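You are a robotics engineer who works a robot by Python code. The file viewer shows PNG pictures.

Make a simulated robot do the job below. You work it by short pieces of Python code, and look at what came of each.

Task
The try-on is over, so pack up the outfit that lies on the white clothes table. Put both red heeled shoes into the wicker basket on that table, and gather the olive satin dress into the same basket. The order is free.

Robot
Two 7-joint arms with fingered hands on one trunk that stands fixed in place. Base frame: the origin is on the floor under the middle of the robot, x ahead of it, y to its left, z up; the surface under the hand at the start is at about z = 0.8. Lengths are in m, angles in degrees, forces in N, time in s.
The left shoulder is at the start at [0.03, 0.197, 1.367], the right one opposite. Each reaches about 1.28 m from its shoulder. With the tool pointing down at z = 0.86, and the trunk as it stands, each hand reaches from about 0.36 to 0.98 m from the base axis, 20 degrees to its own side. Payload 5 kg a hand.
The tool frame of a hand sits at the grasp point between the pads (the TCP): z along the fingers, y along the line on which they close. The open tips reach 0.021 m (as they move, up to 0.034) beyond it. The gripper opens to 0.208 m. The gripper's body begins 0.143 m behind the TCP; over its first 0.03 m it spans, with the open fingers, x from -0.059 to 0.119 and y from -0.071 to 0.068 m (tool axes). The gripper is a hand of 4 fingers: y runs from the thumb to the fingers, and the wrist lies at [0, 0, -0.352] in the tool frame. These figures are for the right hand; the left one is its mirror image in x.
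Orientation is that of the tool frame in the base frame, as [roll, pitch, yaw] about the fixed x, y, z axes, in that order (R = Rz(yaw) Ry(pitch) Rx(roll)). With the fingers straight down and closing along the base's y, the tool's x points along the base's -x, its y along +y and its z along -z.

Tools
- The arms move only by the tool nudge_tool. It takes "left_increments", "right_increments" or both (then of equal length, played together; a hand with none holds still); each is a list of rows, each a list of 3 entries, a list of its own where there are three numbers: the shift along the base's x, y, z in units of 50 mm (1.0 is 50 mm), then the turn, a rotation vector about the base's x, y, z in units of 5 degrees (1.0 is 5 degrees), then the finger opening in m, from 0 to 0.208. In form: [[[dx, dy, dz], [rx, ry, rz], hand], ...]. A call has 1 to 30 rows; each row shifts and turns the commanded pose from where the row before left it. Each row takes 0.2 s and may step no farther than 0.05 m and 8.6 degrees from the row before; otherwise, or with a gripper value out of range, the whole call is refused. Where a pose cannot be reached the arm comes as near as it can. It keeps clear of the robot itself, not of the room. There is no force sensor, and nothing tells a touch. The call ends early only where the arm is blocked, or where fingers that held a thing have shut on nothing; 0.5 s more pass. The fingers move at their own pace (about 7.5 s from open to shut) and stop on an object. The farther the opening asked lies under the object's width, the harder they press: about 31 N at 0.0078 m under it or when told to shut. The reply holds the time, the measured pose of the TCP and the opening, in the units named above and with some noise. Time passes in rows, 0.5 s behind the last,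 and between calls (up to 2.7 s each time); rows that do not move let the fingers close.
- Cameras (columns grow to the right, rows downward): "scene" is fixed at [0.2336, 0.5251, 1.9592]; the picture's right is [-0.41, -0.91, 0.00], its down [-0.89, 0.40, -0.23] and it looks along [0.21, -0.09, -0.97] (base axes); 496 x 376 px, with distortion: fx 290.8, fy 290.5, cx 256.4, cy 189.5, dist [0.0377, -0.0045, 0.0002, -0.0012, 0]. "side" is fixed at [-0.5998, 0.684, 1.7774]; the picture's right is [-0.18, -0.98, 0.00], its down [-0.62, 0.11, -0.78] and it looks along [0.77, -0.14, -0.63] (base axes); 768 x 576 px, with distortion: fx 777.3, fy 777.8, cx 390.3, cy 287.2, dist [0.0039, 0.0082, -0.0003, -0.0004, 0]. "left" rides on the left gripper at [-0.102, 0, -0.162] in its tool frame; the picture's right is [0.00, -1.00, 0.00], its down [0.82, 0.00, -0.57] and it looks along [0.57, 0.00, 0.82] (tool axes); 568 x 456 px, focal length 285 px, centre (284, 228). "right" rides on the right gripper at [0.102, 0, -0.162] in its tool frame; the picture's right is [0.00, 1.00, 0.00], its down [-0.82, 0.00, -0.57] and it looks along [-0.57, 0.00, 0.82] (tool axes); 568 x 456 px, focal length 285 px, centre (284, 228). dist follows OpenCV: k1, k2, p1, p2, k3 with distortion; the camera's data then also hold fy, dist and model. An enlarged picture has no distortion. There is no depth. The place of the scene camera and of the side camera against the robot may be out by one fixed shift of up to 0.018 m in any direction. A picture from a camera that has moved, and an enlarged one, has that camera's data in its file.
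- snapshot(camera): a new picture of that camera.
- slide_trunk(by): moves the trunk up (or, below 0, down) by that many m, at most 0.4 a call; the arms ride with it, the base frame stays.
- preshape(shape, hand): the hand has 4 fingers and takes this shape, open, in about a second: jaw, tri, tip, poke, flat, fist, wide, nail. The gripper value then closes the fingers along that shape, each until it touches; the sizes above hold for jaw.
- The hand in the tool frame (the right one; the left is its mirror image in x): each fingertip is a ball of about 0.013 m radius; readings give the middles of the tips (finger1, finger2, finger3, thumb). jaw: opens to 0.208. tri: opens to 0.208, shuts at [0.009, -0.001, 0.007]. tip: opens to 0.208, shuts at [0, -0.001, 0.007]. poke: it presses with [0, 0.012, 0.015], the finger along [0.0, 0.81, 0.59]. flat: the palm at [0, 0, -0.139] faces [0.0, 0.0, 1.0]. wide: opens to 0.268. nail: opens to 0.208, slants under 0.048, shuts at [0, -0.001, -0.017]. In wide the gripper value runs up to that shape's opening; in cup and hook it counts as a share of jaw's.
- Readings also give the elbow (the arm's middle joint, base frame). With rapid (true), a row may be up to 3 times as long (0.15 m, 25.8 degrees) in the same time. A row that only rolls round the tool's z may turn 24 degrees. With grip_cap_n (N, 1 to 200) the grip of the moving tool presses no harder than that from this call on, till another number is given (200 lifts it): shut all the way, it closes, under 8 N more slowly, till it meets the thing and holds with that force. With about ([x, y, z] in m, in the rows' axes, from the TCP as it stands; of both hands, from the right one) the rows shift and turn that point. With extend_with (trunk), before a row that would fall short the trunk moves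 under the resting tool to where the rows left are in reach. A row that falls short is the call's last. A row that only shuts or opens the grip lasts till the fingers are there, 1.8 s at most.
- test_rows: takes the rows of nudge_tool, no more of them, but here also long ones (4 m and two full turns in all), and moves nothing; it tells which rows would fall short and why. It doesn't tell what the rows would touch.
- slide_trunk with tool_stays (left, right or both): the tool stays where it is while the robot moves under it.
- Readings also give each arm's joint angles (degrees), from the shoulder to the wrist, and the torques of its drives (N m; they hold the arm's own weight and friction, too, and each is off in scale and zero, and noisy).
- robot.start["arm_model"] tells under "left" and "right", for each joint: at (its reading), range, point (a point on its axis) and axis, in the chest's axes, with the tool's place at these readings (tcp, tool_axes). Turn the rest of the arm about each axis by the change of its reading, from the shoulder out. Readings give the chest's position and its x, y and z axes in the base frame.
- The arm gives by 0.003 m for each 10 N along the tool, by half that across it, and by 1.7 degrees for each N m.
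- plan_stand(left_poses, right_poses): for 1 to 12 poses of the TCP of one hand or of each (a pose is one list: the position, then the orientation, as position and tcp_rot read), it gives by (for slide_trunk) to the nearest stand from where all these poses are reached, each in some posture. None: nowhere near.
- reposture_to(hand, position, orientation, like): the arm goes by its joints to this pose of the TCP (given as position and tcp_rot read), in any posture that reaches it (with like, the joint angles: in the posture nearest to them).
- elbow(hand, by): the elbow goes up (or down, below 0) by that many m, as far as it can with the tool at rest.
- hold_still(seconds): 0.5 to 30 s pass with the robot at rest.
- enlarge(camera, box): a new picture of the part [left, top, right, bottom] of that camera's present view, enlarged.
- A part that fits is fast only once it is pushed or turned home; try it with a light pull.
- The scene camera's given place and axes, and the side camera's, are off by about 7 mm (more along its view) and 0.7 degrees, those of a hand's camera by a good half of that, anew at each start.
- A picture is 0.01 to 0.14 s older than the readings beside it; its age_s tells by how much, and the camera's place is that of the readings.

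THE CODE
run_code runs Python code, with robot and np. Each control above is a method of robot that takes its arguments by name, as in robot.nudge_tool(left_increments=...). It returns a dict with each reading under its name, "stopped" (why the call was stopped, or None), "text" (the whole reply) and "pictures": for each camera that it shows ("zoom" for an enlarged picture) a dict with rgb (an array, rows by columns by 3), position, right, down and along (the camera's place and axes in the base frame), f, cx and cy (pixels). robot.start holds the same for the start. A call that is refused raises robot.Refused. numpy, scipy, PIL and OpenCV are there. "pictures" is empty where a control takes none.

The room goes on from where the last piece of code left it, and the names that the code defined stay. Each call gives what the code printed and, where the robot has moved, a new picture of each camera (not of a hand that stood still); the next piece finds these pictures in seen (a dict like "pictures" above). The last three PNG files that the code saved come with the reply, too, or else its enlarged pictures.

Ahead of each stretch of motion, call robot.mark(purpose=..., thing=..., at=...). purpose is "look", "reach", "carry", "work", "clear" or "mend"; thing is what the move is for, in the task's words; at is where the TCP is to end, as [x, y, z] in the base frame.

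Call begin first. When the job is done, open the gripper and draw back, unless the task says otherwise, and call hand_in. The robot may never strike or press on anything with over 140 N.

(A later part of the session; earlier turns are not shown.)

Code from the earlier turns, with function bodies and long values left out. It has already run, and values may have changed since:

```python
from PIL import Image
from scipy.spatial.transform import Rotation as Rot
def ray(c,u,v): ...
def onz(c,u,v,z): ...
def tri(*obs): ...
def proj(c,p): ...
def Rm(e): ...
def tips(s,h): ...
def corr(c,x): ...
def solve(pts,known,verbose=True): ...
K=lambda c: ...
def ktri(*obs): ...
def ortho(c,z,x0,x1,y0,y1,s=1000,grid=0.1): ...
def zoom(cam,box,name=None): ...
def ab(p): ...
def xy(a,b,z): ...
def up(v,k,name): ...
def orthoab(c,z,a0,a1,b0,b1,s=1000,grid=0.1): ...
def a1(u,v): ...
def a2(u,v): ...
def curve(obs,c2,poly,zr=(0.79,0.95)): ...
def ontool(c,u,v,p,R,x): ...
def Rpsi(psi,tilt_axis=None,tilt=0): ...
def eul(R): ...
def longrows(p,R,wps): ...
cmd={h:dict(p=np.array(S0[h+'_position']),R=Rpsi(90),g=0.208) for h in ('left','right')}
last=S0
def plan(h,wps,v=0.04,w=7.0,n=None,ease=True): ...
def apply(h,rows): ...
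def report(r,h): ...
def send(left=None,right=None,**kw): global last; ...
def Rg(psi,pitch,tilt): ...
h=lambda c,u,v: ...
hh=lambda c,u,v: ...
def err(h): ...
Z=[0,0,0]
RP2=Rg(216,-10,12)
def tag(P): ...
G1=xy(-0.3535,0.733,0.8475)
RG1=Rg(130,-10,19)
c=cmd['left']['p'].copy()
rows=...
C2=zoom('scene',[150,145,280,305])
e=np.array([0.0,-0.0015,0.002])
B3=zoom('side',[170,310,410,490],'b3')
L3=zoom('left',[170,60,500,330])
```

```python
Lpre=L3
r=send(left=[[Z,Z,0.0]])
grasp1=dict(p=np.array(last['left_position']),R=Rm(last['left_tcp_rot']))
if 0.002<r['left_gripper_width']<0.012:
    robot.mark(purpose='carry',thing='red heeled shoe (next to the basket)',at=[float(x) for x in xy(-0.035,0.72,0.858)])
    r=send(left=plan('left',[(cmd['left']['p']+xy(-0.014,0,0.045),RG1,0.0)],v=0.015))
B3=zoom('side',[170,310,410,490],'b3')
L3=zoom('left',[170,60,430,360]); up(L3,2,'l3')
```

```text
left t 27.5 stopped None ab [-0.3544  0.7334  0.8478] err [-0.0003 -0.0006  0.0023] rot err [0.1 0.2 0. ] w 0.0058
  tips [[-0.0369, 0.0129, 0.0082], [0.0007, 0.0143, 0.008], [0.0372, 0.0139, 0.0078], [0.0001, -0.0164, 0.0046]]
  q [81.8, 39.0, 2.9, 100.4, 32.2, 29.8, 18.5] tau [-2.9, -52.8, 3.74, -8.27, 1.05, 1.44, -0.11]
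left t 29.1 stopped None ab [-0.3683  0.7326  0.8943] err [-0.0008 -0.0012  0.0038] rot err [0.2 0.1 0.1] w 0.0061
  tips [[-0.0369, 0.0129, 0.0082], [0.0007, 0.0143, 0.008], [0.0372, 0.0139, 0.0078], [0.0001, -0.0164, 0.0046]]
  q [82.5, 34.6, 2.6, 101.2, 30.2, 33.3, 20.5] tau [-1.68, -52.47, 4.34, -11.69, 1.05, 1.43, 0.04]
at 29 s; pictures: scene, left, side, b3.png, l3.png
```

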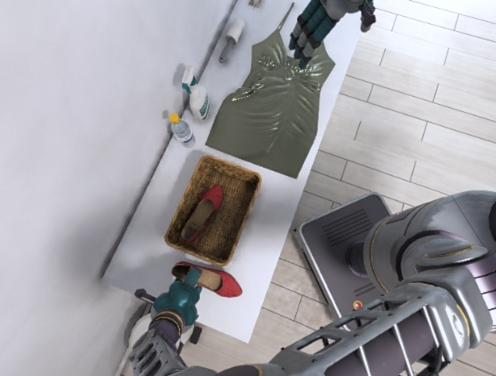

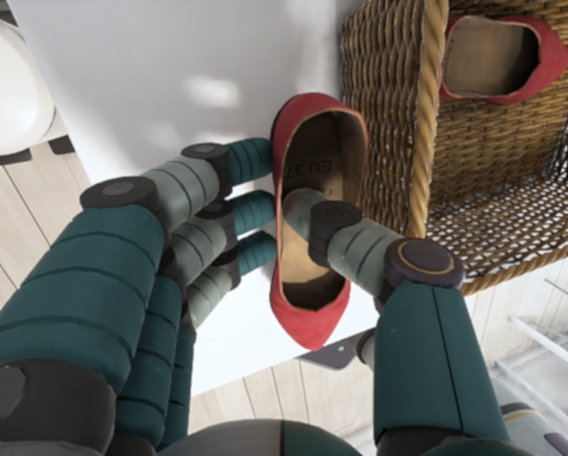

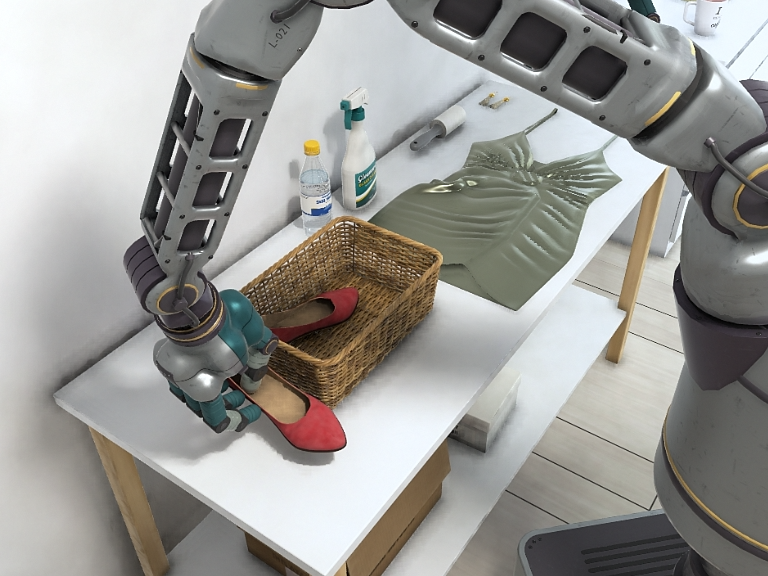

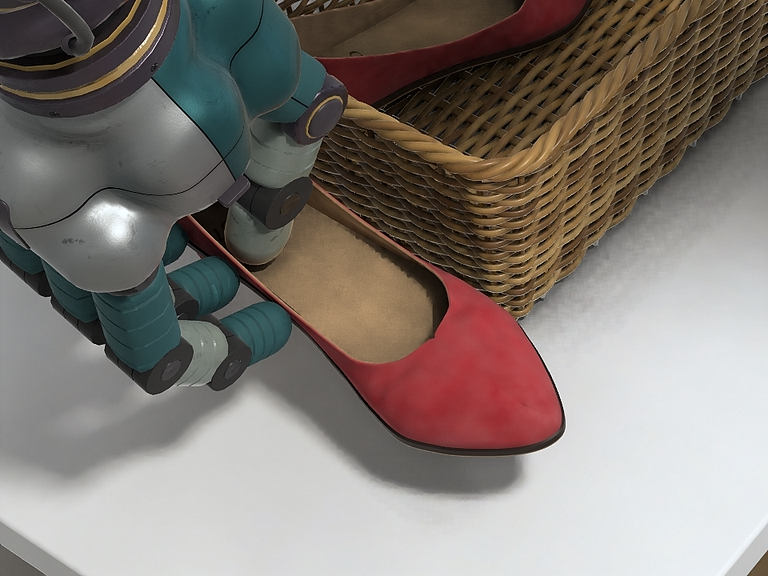

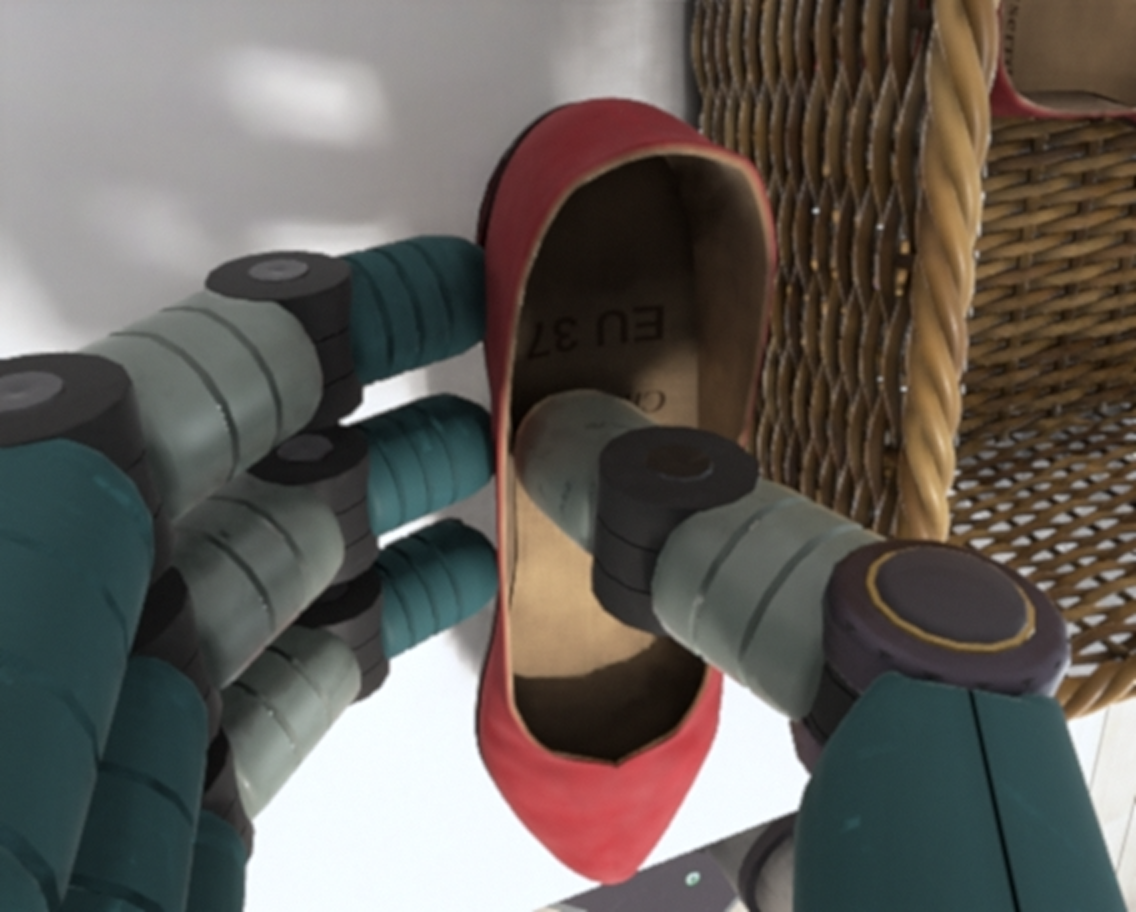

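```python
PL1=xy(-0.034,0.721,0.858); RP1=Rg(37,-10,12)
rows=plan('left',[(xy(-0.372,0.734,0.995),Rg(126,-10,16),0),(xy(-0.30,0.735,1.03),Rg(100,-10,13),0),(xy(-0.08,0.724,1.025),Rg(45,-10,12),0),(xy(-0.035,0.722,0.985),RP1,0)],v=0.036,w=7.5)
print(len(rows),robot.test_rows(left_increments=rows)['text'])
robot.mark(purpose='carry',thing='red heeled shoe (next to the basket)',at=[float(x) for x in PL1])
r=send(left=rows)
Lz=zoom('left',[0,0,568,456])
Image.fromarray(np.hstack([orthoab(K(Lz),0.921,-0.32,0.12,0.58,0.92,1400,0.05),orthoab(K(Lz),0.955,-0.32,0.12,0.58,0.92,1400,0.05)])).save('o1.png')
```

```text
19 every row is in reach
left fingertips at the last pose, as now bent (base frame): [[0.517, 0.51, 0.984], [0.496, 0.54, 0.977], [0.474, 0.569, 0.971], [0.471, 0.523, 0.988]]
left t 33.4 stopped None ab [-0.0342  0.7212  0.9887] err [ 0.     -0.0011  0.0037] rot err [-0.  -0.1 -0.1] w 0.0055
  tips [[-0.0369, 0.0129, 0.0082], [-0.0005, 0.0129, 0.0079], [0.0372, 0.0139, 0.0078], [0.0001, -0.0164, 0.0046]]
  q [47.8, 30.8, 8.5, 103.6, -14.2, 46.1, 5.9] tau [-9.71, -47.7, 9.8, -11.39, 1.02, 0.79, -0.07]
at 33 s; pictures: scene, left, side, o1.png
```

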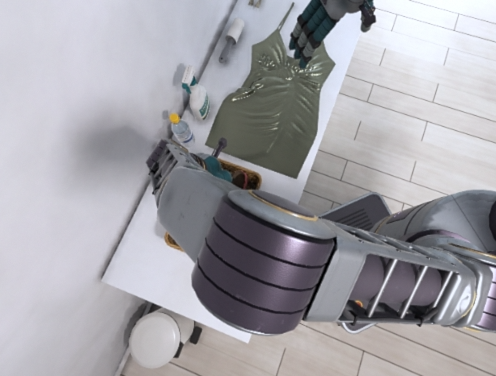

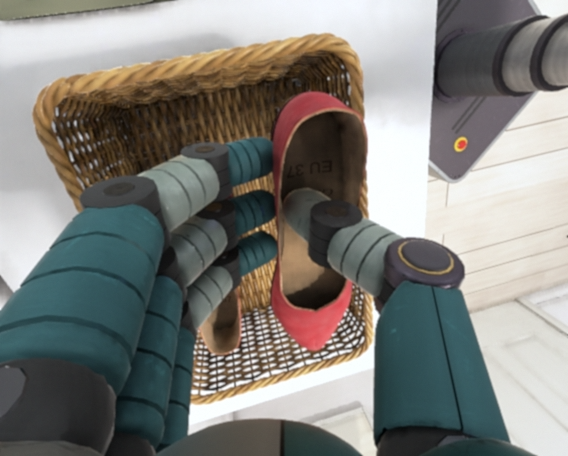

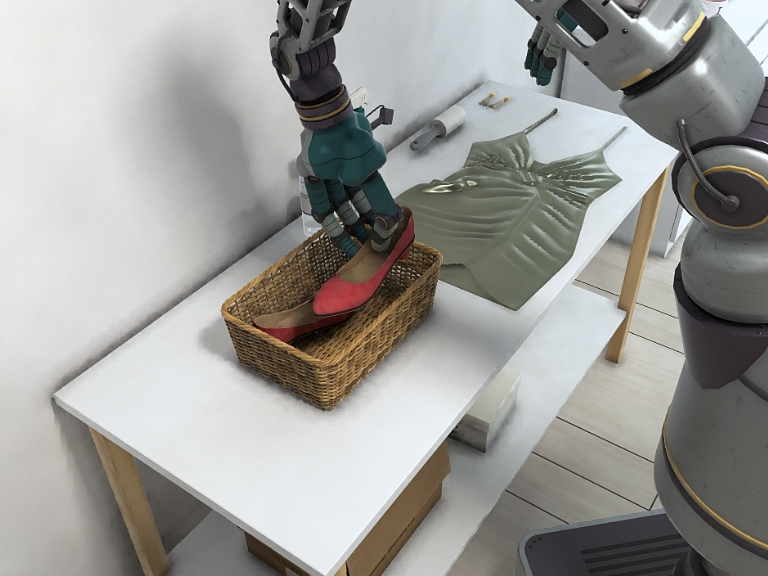

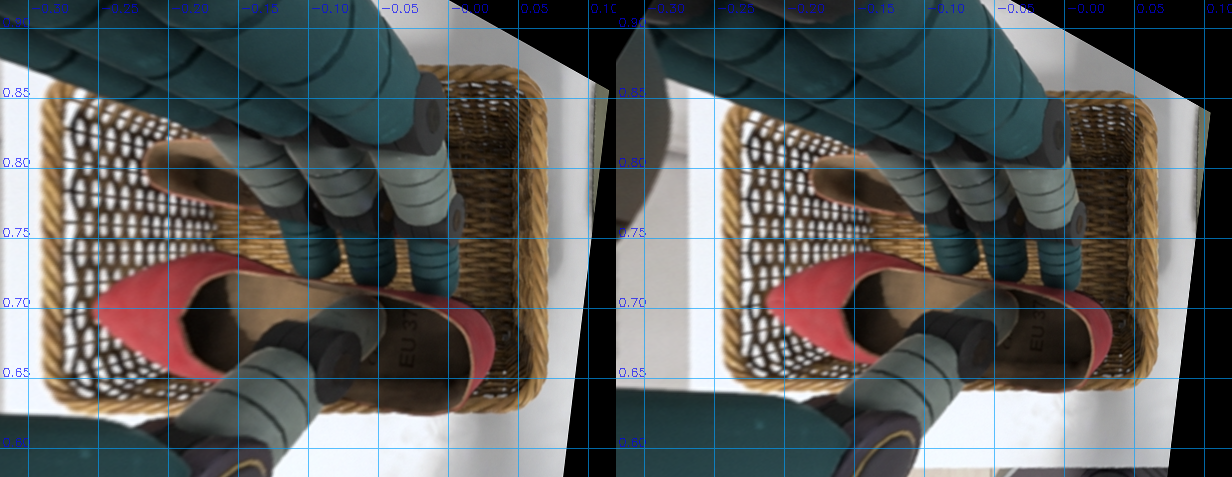

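```python
e=np.array([0,-0.001,0.003])
PL1=xy(-0.036,0.722,0.8585)
robot.mark(purpose='carry',thing='red heeled shoe (next to the basket)',at=[float(x) for x in PL1])
r=send(left=plan('left',[(PL1-e,RP1,0)],v=0.02))
B3=zoom('side',[200,200,460,420],'b3')
```

```text
left t 35.6 stopped None ab [-0.0366  0.7217  0.8575] err [-0.0006 -0.0008  0.002 ] rot err [-0.1  0.2 -0. ] w 0.0061
  tips [[-0.0369, 0.0129, 0.0082], [-0.0005, 0.0129, 0.0079], [0.0372, 0.0139, 0.0078], [0.0001, -0.0164, 0.0046]]
  q [49.0, 43.5, 6.5, 99.8, -17.4, 37.3, 6.2] tau [-10.69, -52.31, 10.57, -8.74, 0.95, 1.08, 0.04]
at 36 s; pictures: scene, left, side, b3.png
```

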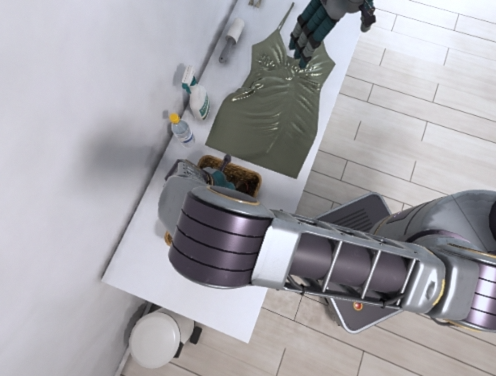

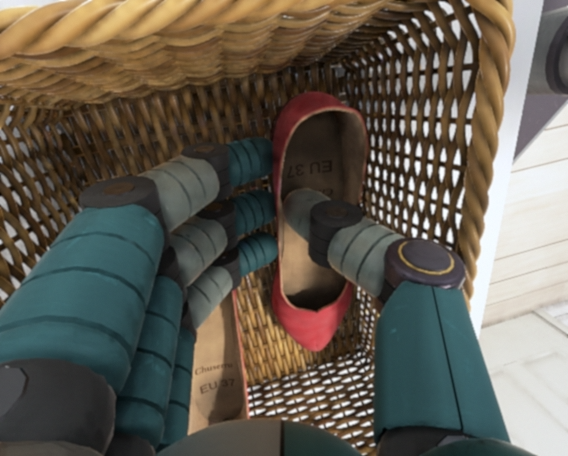

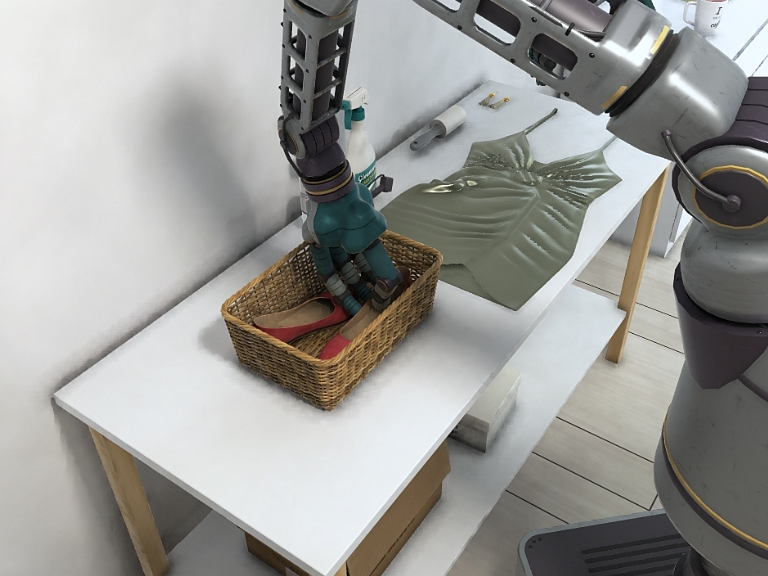

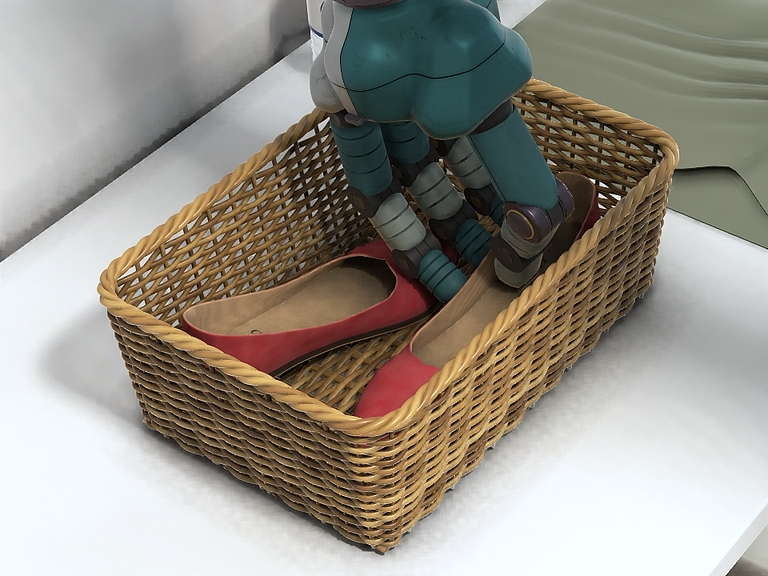

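```python
c=cmd['left']['p'].copy()
robot.mark(purpose='clear',thing='red heeled shoe (next to the basket)',at=[float(x) for x in c+xy(0,0.005,0.065)])
r=send(left=[[Z,Z,0.016]]+plan('left',[(c+xy(0,0.005,0.065),RP1,0.016)],v=0.02))
GD=xy(0.52,0.712,0.820); RD=Rpsi(45)
print(robot.test_rows(left_increments=longrows(cmd['left']['p'],cmd['left']['R'],[(xy(0,.72,1.02),RD,.1),(xy(.2,.73,1.3),RD,.1),(xy(.3,.73,1.42),RD,.1),(xy(-.105,.75,1.45),RD,.1),(xy(-.105,.75,.95),RD,.1)]))['text'])
```

```text
left t 38.2 stopped None ab [-0.0349  0.7266  0.9237] err [ 0.0005 -0.002   0.0032] rot err [ 0.2  0.1 -0.1] w 0.0154
  tips [[-0.0365, 0.0197, 0.0079], [-0.0002, 0.0212, 0.0094], [0.0373, 0.0214, 0.0081], [0.0001, -0.024, 0.0069]]
  q [48.0, 37.2, 7.2, 101.4, -15.9, 41.9, 6.2] tau [-9.27, -47.85, 8.91, -9.55, 0.69, 0.93, 0.08]
every row is in reach
left fingertips at the last pose, as now bent (base frame): [[0.496, 0.591, 0.945], [0.471, 0.618, 0.944], [0.444, 0.644, 0.945], [0.439, 0.586, 0.947]]
at 38 s; pictures: scene, left, side
```

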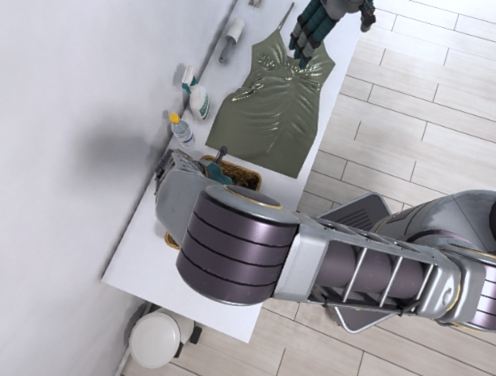

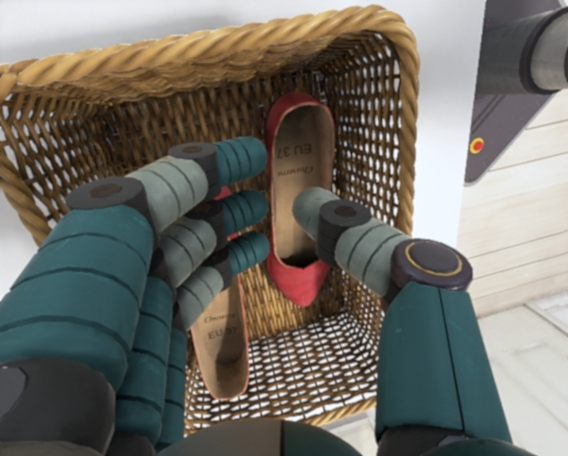

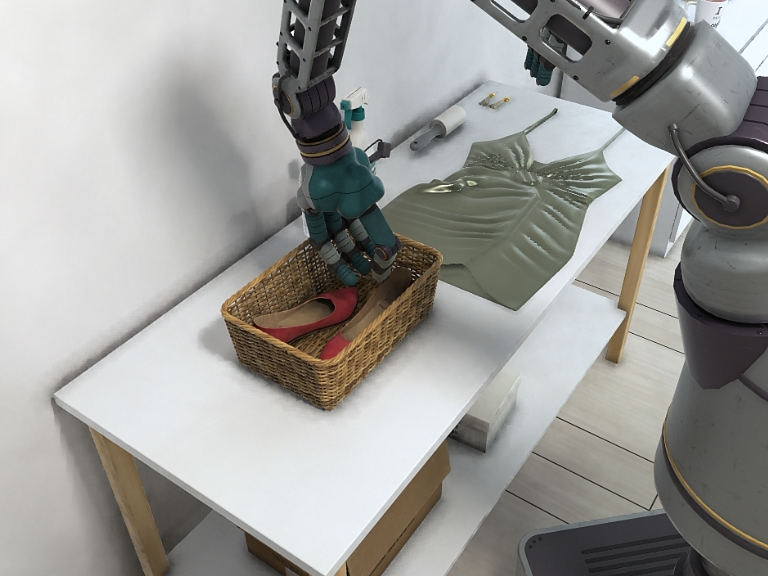

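```python
rowsL=plan('left',[(xy(-0.02,0.726,0.985),Rg(39,-8,9),0.03),(xy(0.12,0.72,1.0),Rg(43,-3,3),0.13),(xy(0.44,0.713,0.925),RD,0.13),(xy(0.52,0.712,0.855),RD,0.13)],v=0.034)
rowsR=plan('right',[(np.array([0.64,-0.24,1.157]),cmd['right']['R'],0.208)],v=0.03)
rowsR+= [[Z,Z,0.208]]*(len(rowsL)-len(rowsR))
print(len(rowsL),robot.test_rows(left_increments=rowsL,right_increments=rowsR)['text'])
robot.mark(purpose='reach',thing='olive satin dress',at=[float(x) for x in GD])
r=send(left=rowsL,right=rowsR)
B3=zoom('side',[380,90,660,300],'b3')
```

```text
21 every row is in reach
left fingertips at the last pose, as now bent (base frame): [[0.911, 0.122, 0.85], [0.886, 0.149, 0.849], [0.86, 0.175, 0.85], [0.854, 0.117, 0.852]]
right fingertips at the last pose, as now bent (base frame): [[0.601, -0.126, 1.149], [0.638, -0.126, 1.149], [0.675, -0.126, 1.149], [0.638, -0.361, 1.152]]
left t 43.7 stopped None ab [0.521  0.7118 0.8593] err [ 0.0005 -0.0009  0.0043] rot err [0.1 0.2 0.1] w 0.1288
  tips [[-0.0368, 0.0779, 0.0085], [0.0013, 0.0775, 0.0088], [0.037, 0.0767, 0.0084], [0.0005, -0.0796, 0.0056]]
  q [-1.1, 73.9, -1.5, 56.4, -23.9, 52.2, 60.9] tau [-20.47, -60.54, 6.24, -17.17, -0.08, -0.09, -0.05]
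right t 43.7 stopped None ab [0.6223 0.2823 1.1594] err [-0.0004 -0.0004  0.0024] rot err [0.  0.  0.1] w 0.2078
  tips [[0.0366, 0.1165, 0.0091], [0.0004, 0.1159, 0.0094], [-0.0372, 0.1153, 0.0095], [0.0004, -0.1194, 0.0056]]
  q [-1.7, 25.1, -0.8, 106.2, -25.5, 51.7, -72.5] tau [-9.14, -38.18, 4.26, -15.0, -0.08, 0.14, 0.07]
at 44 s; pictures: scene, right, left, side, b3.png
```

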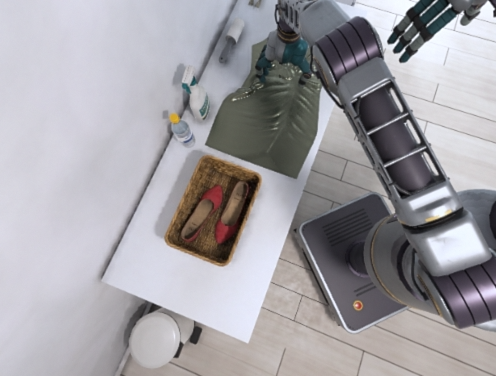

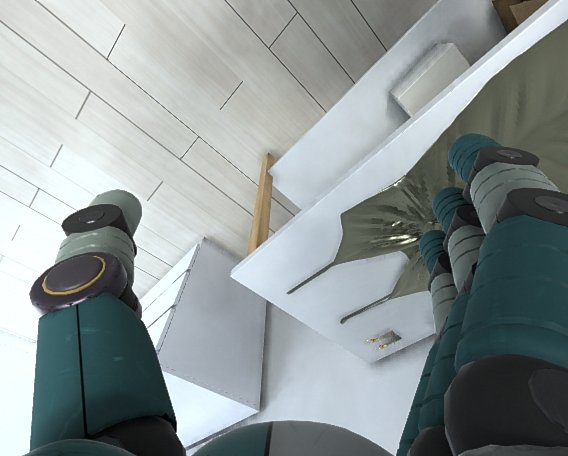

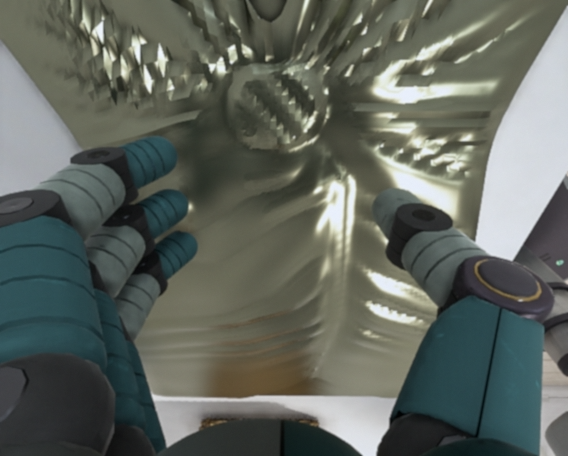

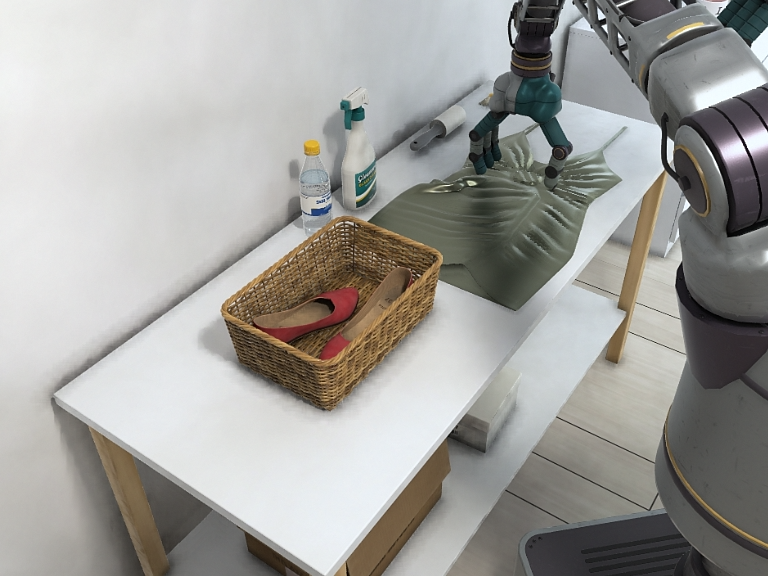

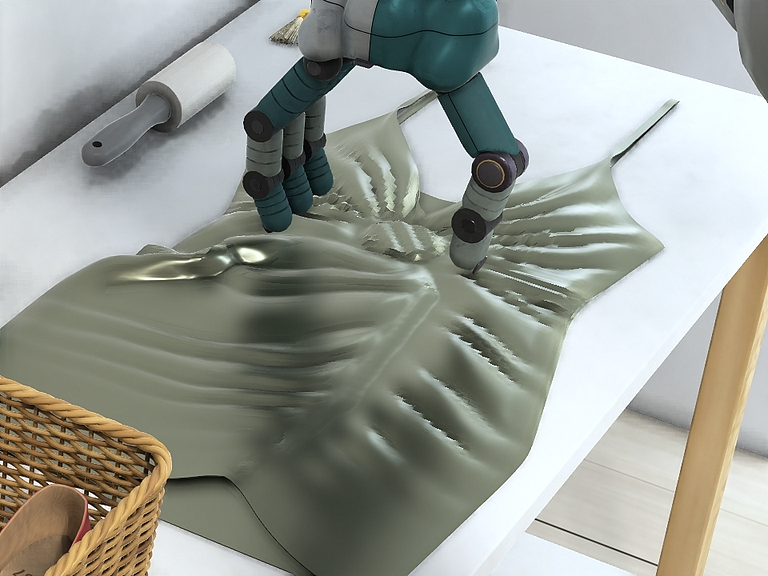

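```python
print(last['chest position'],last['chest axes'])
robot.mark(purpose='reach',thing='olive satin dress',at=[float(x) for x in xy(0.52,0.712,0.822)])
r=send(left=plan('left',[(cmd['left']['p']+[0,0,-0.0372],RD,0.13)],v=0.010))
print(last['chest position'],last['chest axes'])
B3=zoom('side',[440,115,600,235],'b3')
L3=zoom('left',[100,90,460,310]); up(L3,2,'l3')
```

```text
[0.0057, -0.0011, 1.3634] [[1.0, -0.0001, -0.0047], [0.0001, 1.0, 0.0004], [0.0047, -0.0004, 1.0]]
left t 45.4 stopped None ab [0.5218 0.712  0.8236] err [ 0.0012 -0.0013  0.0058] rot err [ 0.4 -0.6  0.1] w 0.1293
  tips [[-0.0374, 0.0782, 0.0081], [-0.0002, 0.0786, 0.0077], [0.037, 0.0774, 0.0085], [0.0005, -0.0796, 0.0056]]
  q [0.0, 77.1, -0.5, 54.6, -26.3, 50.5, 62.1] tau [-17.99, -55.78, 5.83, -15.33, -0.03, -0.3, 0.1]
[0.0066, -0.0007, 1.3659] [[1.0, 0.0, -0.0042], [0.0, 1.0, 0.0006], [0.0042, -0.0006, 1.0]]
at 46 s; pictures: scene, left, side, b3.png, l3.png
```

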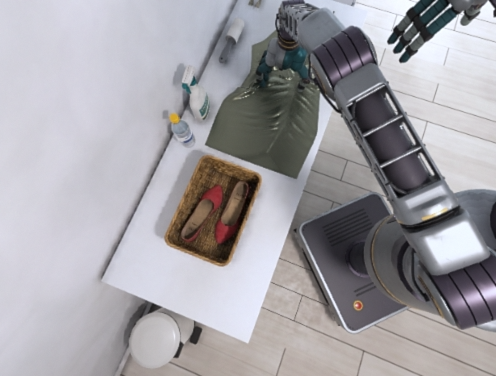

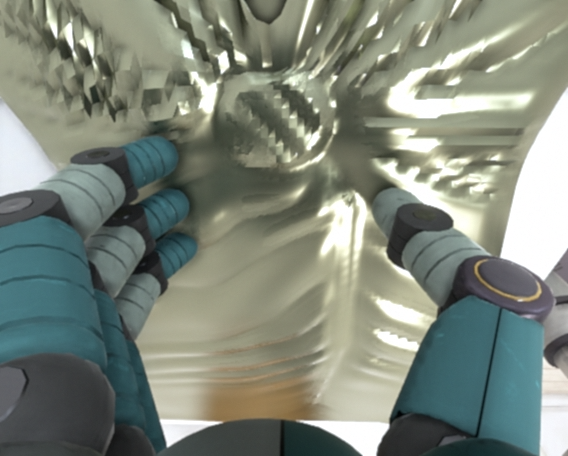

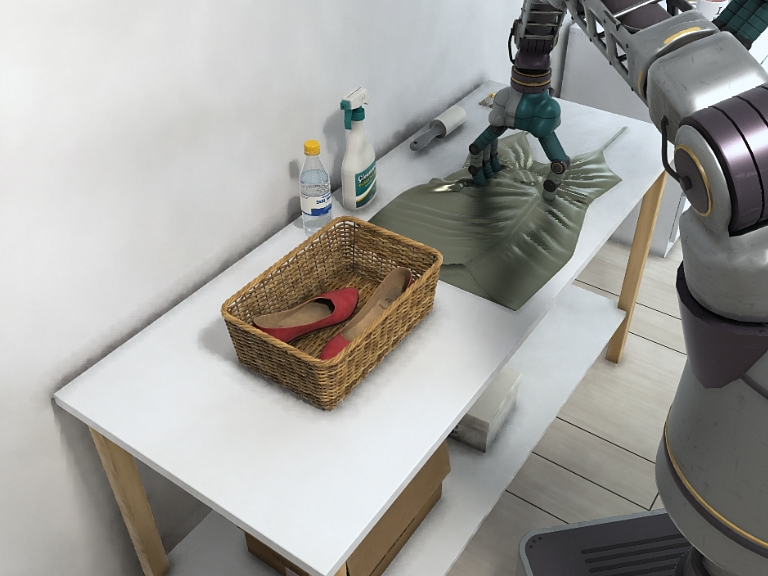

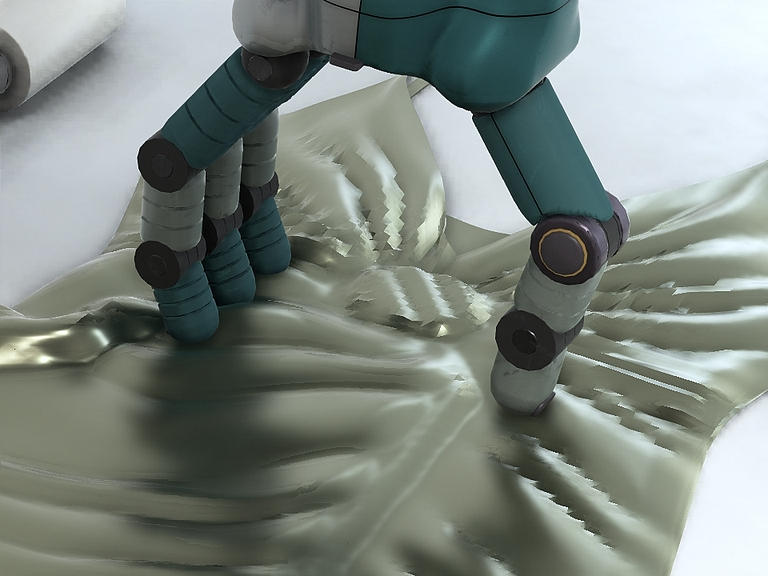

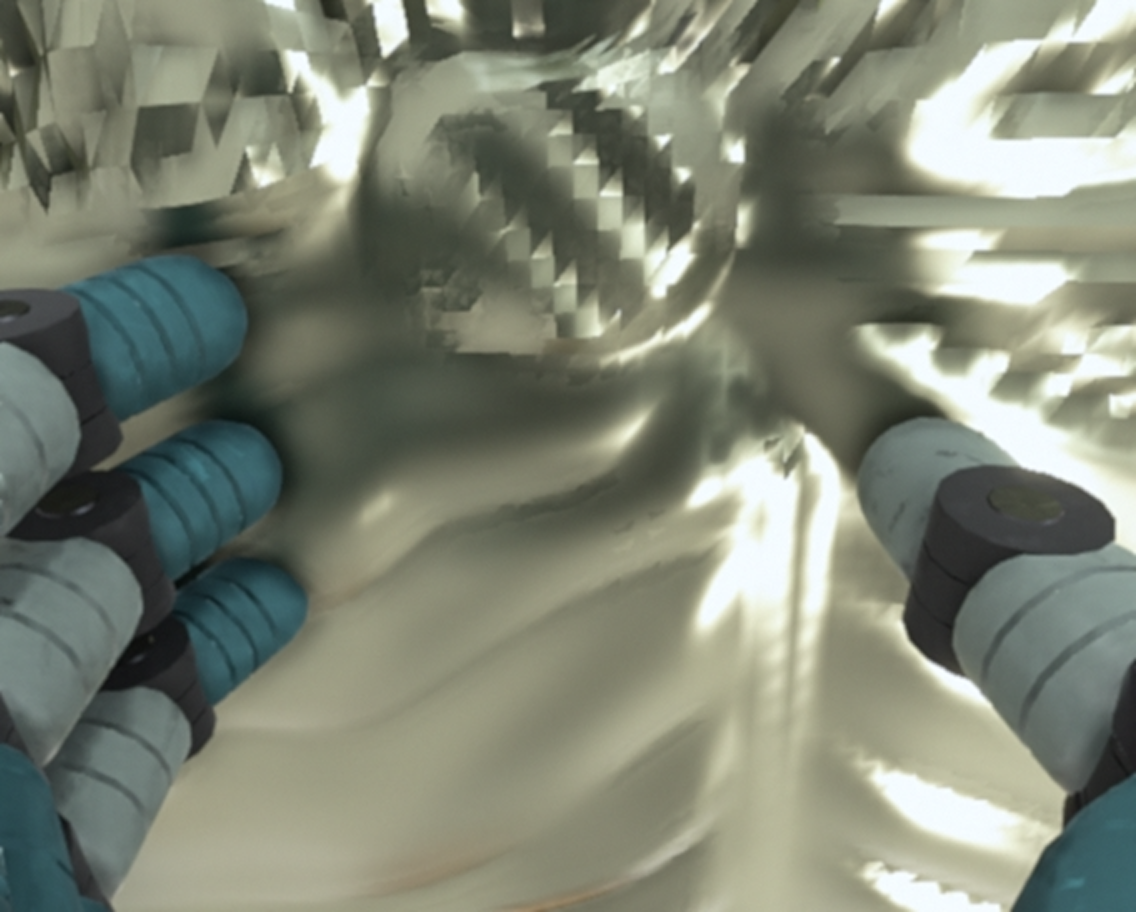

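```python
robot.mark(purpose='work',thing='olive satin dress',at=[float(x) for x in xy(0.52,0.712,0.822)])
RD1=Rg(45,0,-0.8)
rv=[float(x) for x in np.degrees(Rot.from_matrix(RD1@cmd['left']['R'].T).as_rotvec())/5]
r=send(left=[[[0,0,-0.01],rv,0.125],[Z,Z,0.07]])
B3=zoom('side',[440,115,600,235],'b3')
```

```text
left t 46.7 stopped None ab [0.5211 0.7118 0.8219] err [ 0.0006 -0.001   0.0046] rot err [ 0.4 -0.3  0.1] w 0.0584
  tips [[-0.0363, 0.041, 0.0063], [0.0007, 0.0413, 0.0056], [0.0364, 0.0411, 0.0063], [-0.0001, -0.0298, 0.0004]]
  q [-0.4, 77.1, -1.0, 55.0, -26.6, 50.0, 62.7] tau [-19.74, -57.55, 7.18, -13.89, 0.46, 0.04, 0.08]
at 47 s; pictures: scene, left, side, b3.png
```

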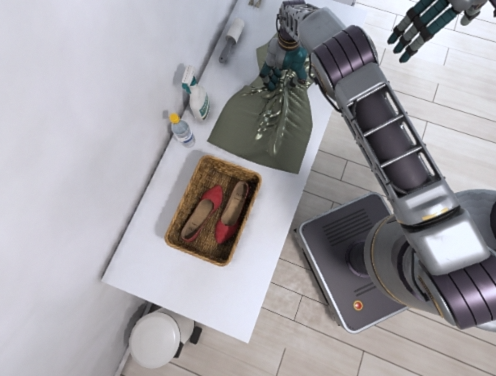

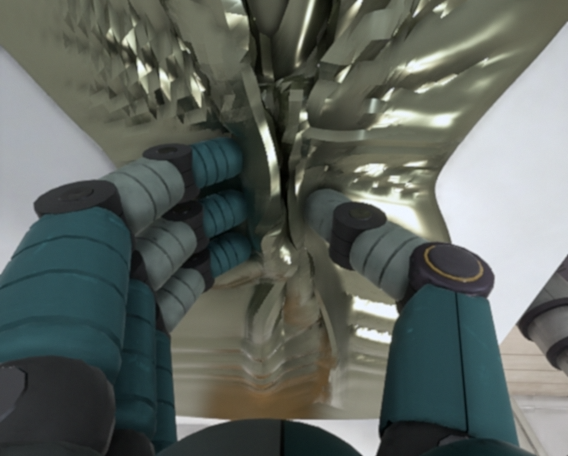

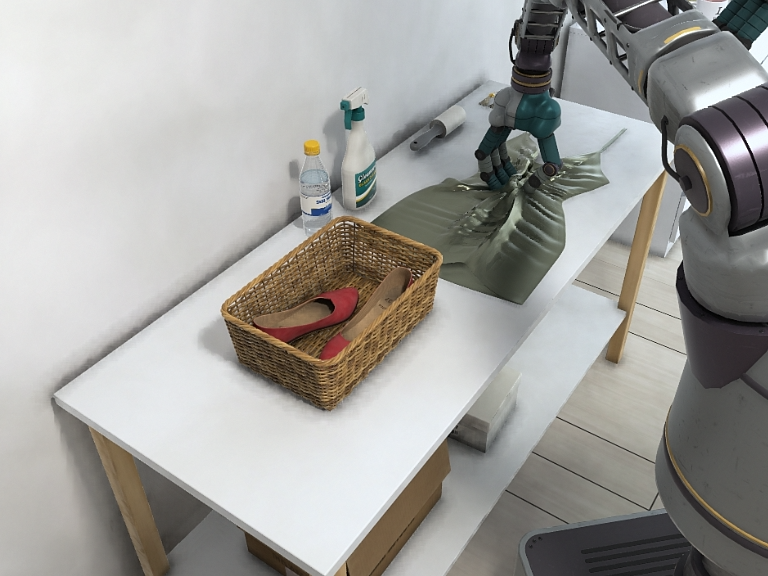

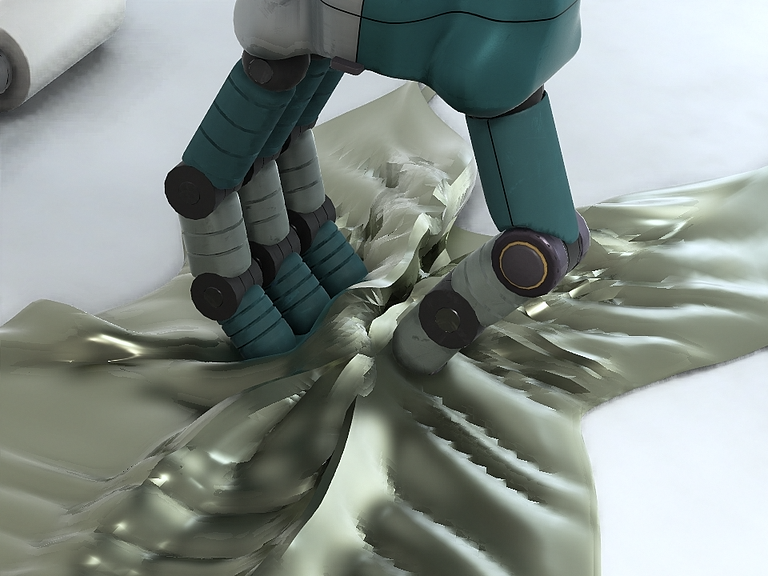

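```python
r=send(left=[[Z,Z,0.0]])
B3=zoom('side',[440,115,600,235],'b3')
```

```text
left t 48.3 stopped None ab [0.5207 0.7111 0.8214] err [-0.0002 -0.0012  0.0041] rot err [ 0.1 -0.1  0.1] w 0.0236
  tips [[-0.0371, 0.0164, 0.0043], [0.0001, 0.0196, 0.0058], [0.0372, 0.0169, 0.0051], [-0.0003, -0.0112, -0.0015]]
  q [-0.2, 77.2, -0.8, 54.9, -26.4, 50.1, 62.4] tau [-19.62, -57.64, 6.64, -14.93, 0.23, -0.23, 0.05]
at 49 s; pictures: scene, left, side, b3.png
```

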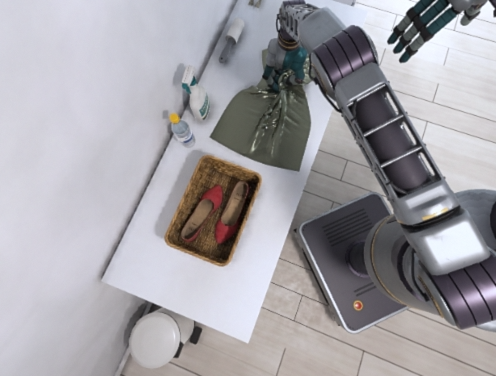

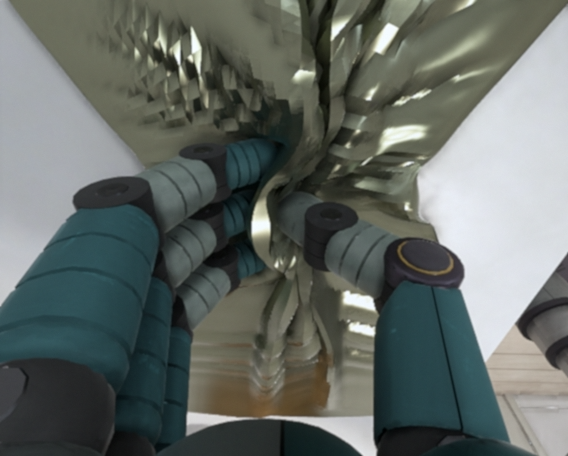

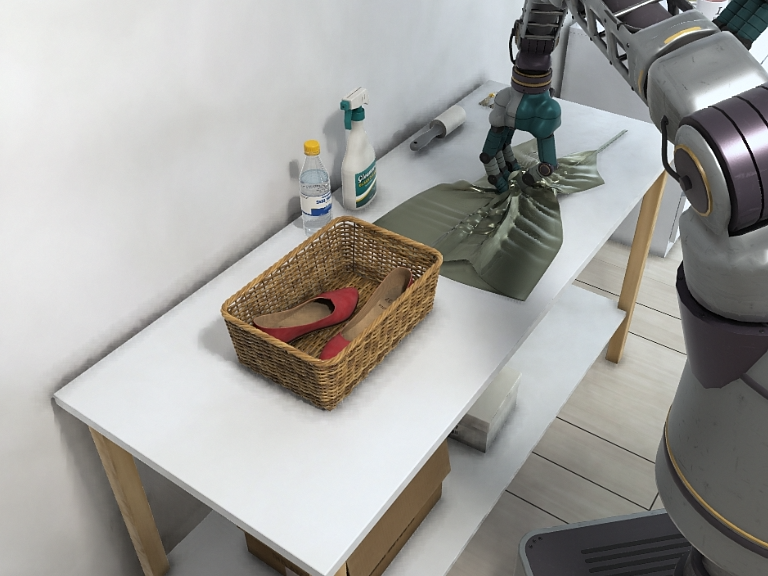

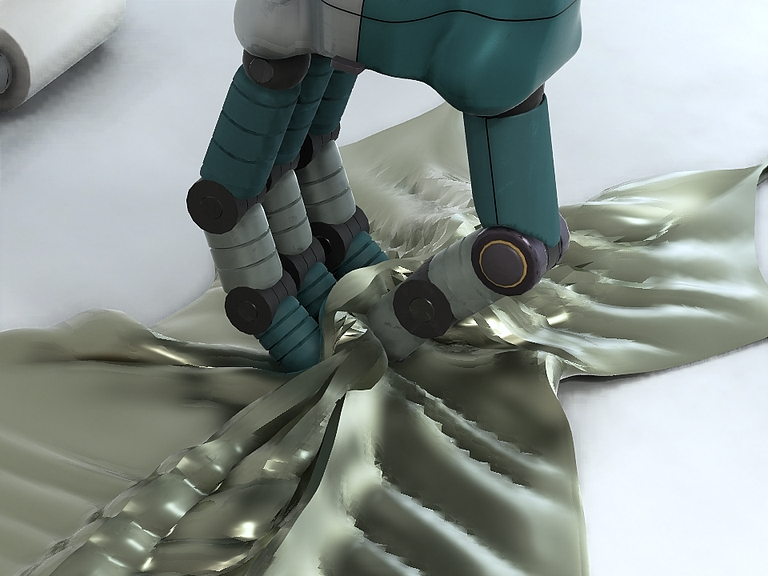

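```python
rows=plan('left',[(xy(0.515,0.712,0.92),RD,0),(xy(0.46,0.715,1.15),RD,0),(xy(0.38,0.72,1.32),RD,0)],v=0.028)
print(len(rows),robot.test_rows(left_increments=rows)['text'])
robot.mark(purpose='carry',thing='olive satin dress',at=[float(x) for x in xy(-0.105,0.75,0.92)])
r=send(left=rows)
```

```text
21 every row is in reach
left fingertips at the last pose, as now bent (base frame): [[0.813, 0.221, 1.318], [0.792, 0.253, 1.316], [0.76, 0.274, 1.318], [0.77, 0.231, 1.323]]
left t 55.0 stopped None ab [0.3802 0.7189 1.3237] err [-0.0006 -0.0009  0.0037] rot err [ 0.1 -0.1  0.1] w 0.0051
  tips [[-0.0369, 0.0051, 0.0039], [0.0, 0.0211, 0.0103], [0.0372, 0.0051, 0.0041], [-0.0006, -0.0092, 0.0007]]
  q [-3.8, 34.2, 2.5, 69.7, -22.0, 78.9, 55.7] tau [-15.95, -48.87, 8.33, -20.1, 0.03, 0.04, 0.1]
at 55 s; pictures: scene, left, side
```

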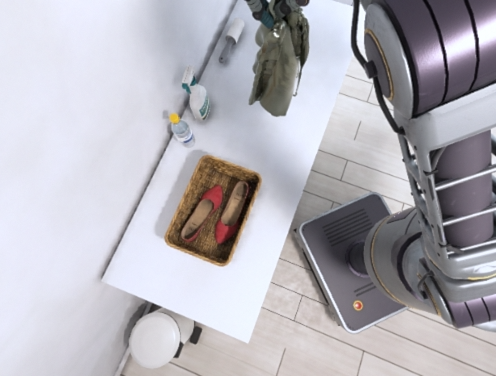

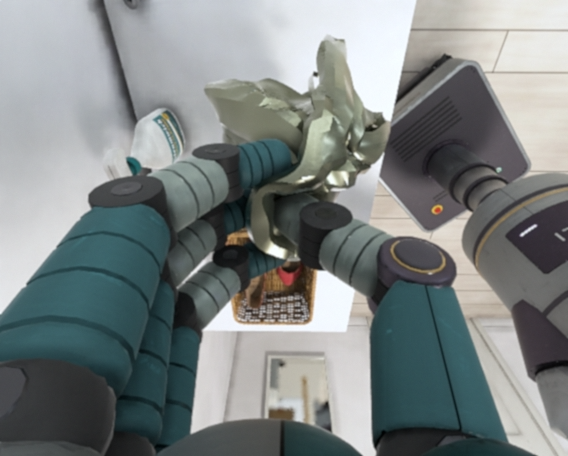

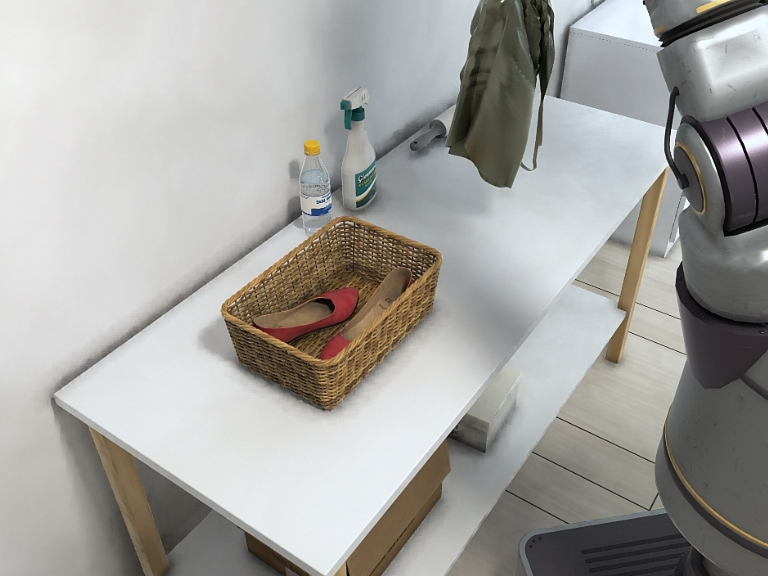

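```python
B3=zoom('side',[370,0,636,200],'b3')
A3=zoom('scene',[195,0,365,128]); up(A3,2,'a3')
L3=zoom('left',[170,10,430,220]); up(L3,2,'l3')
```

```text
at 60 s; pictures: b3.png, a3.png, l3.png
```

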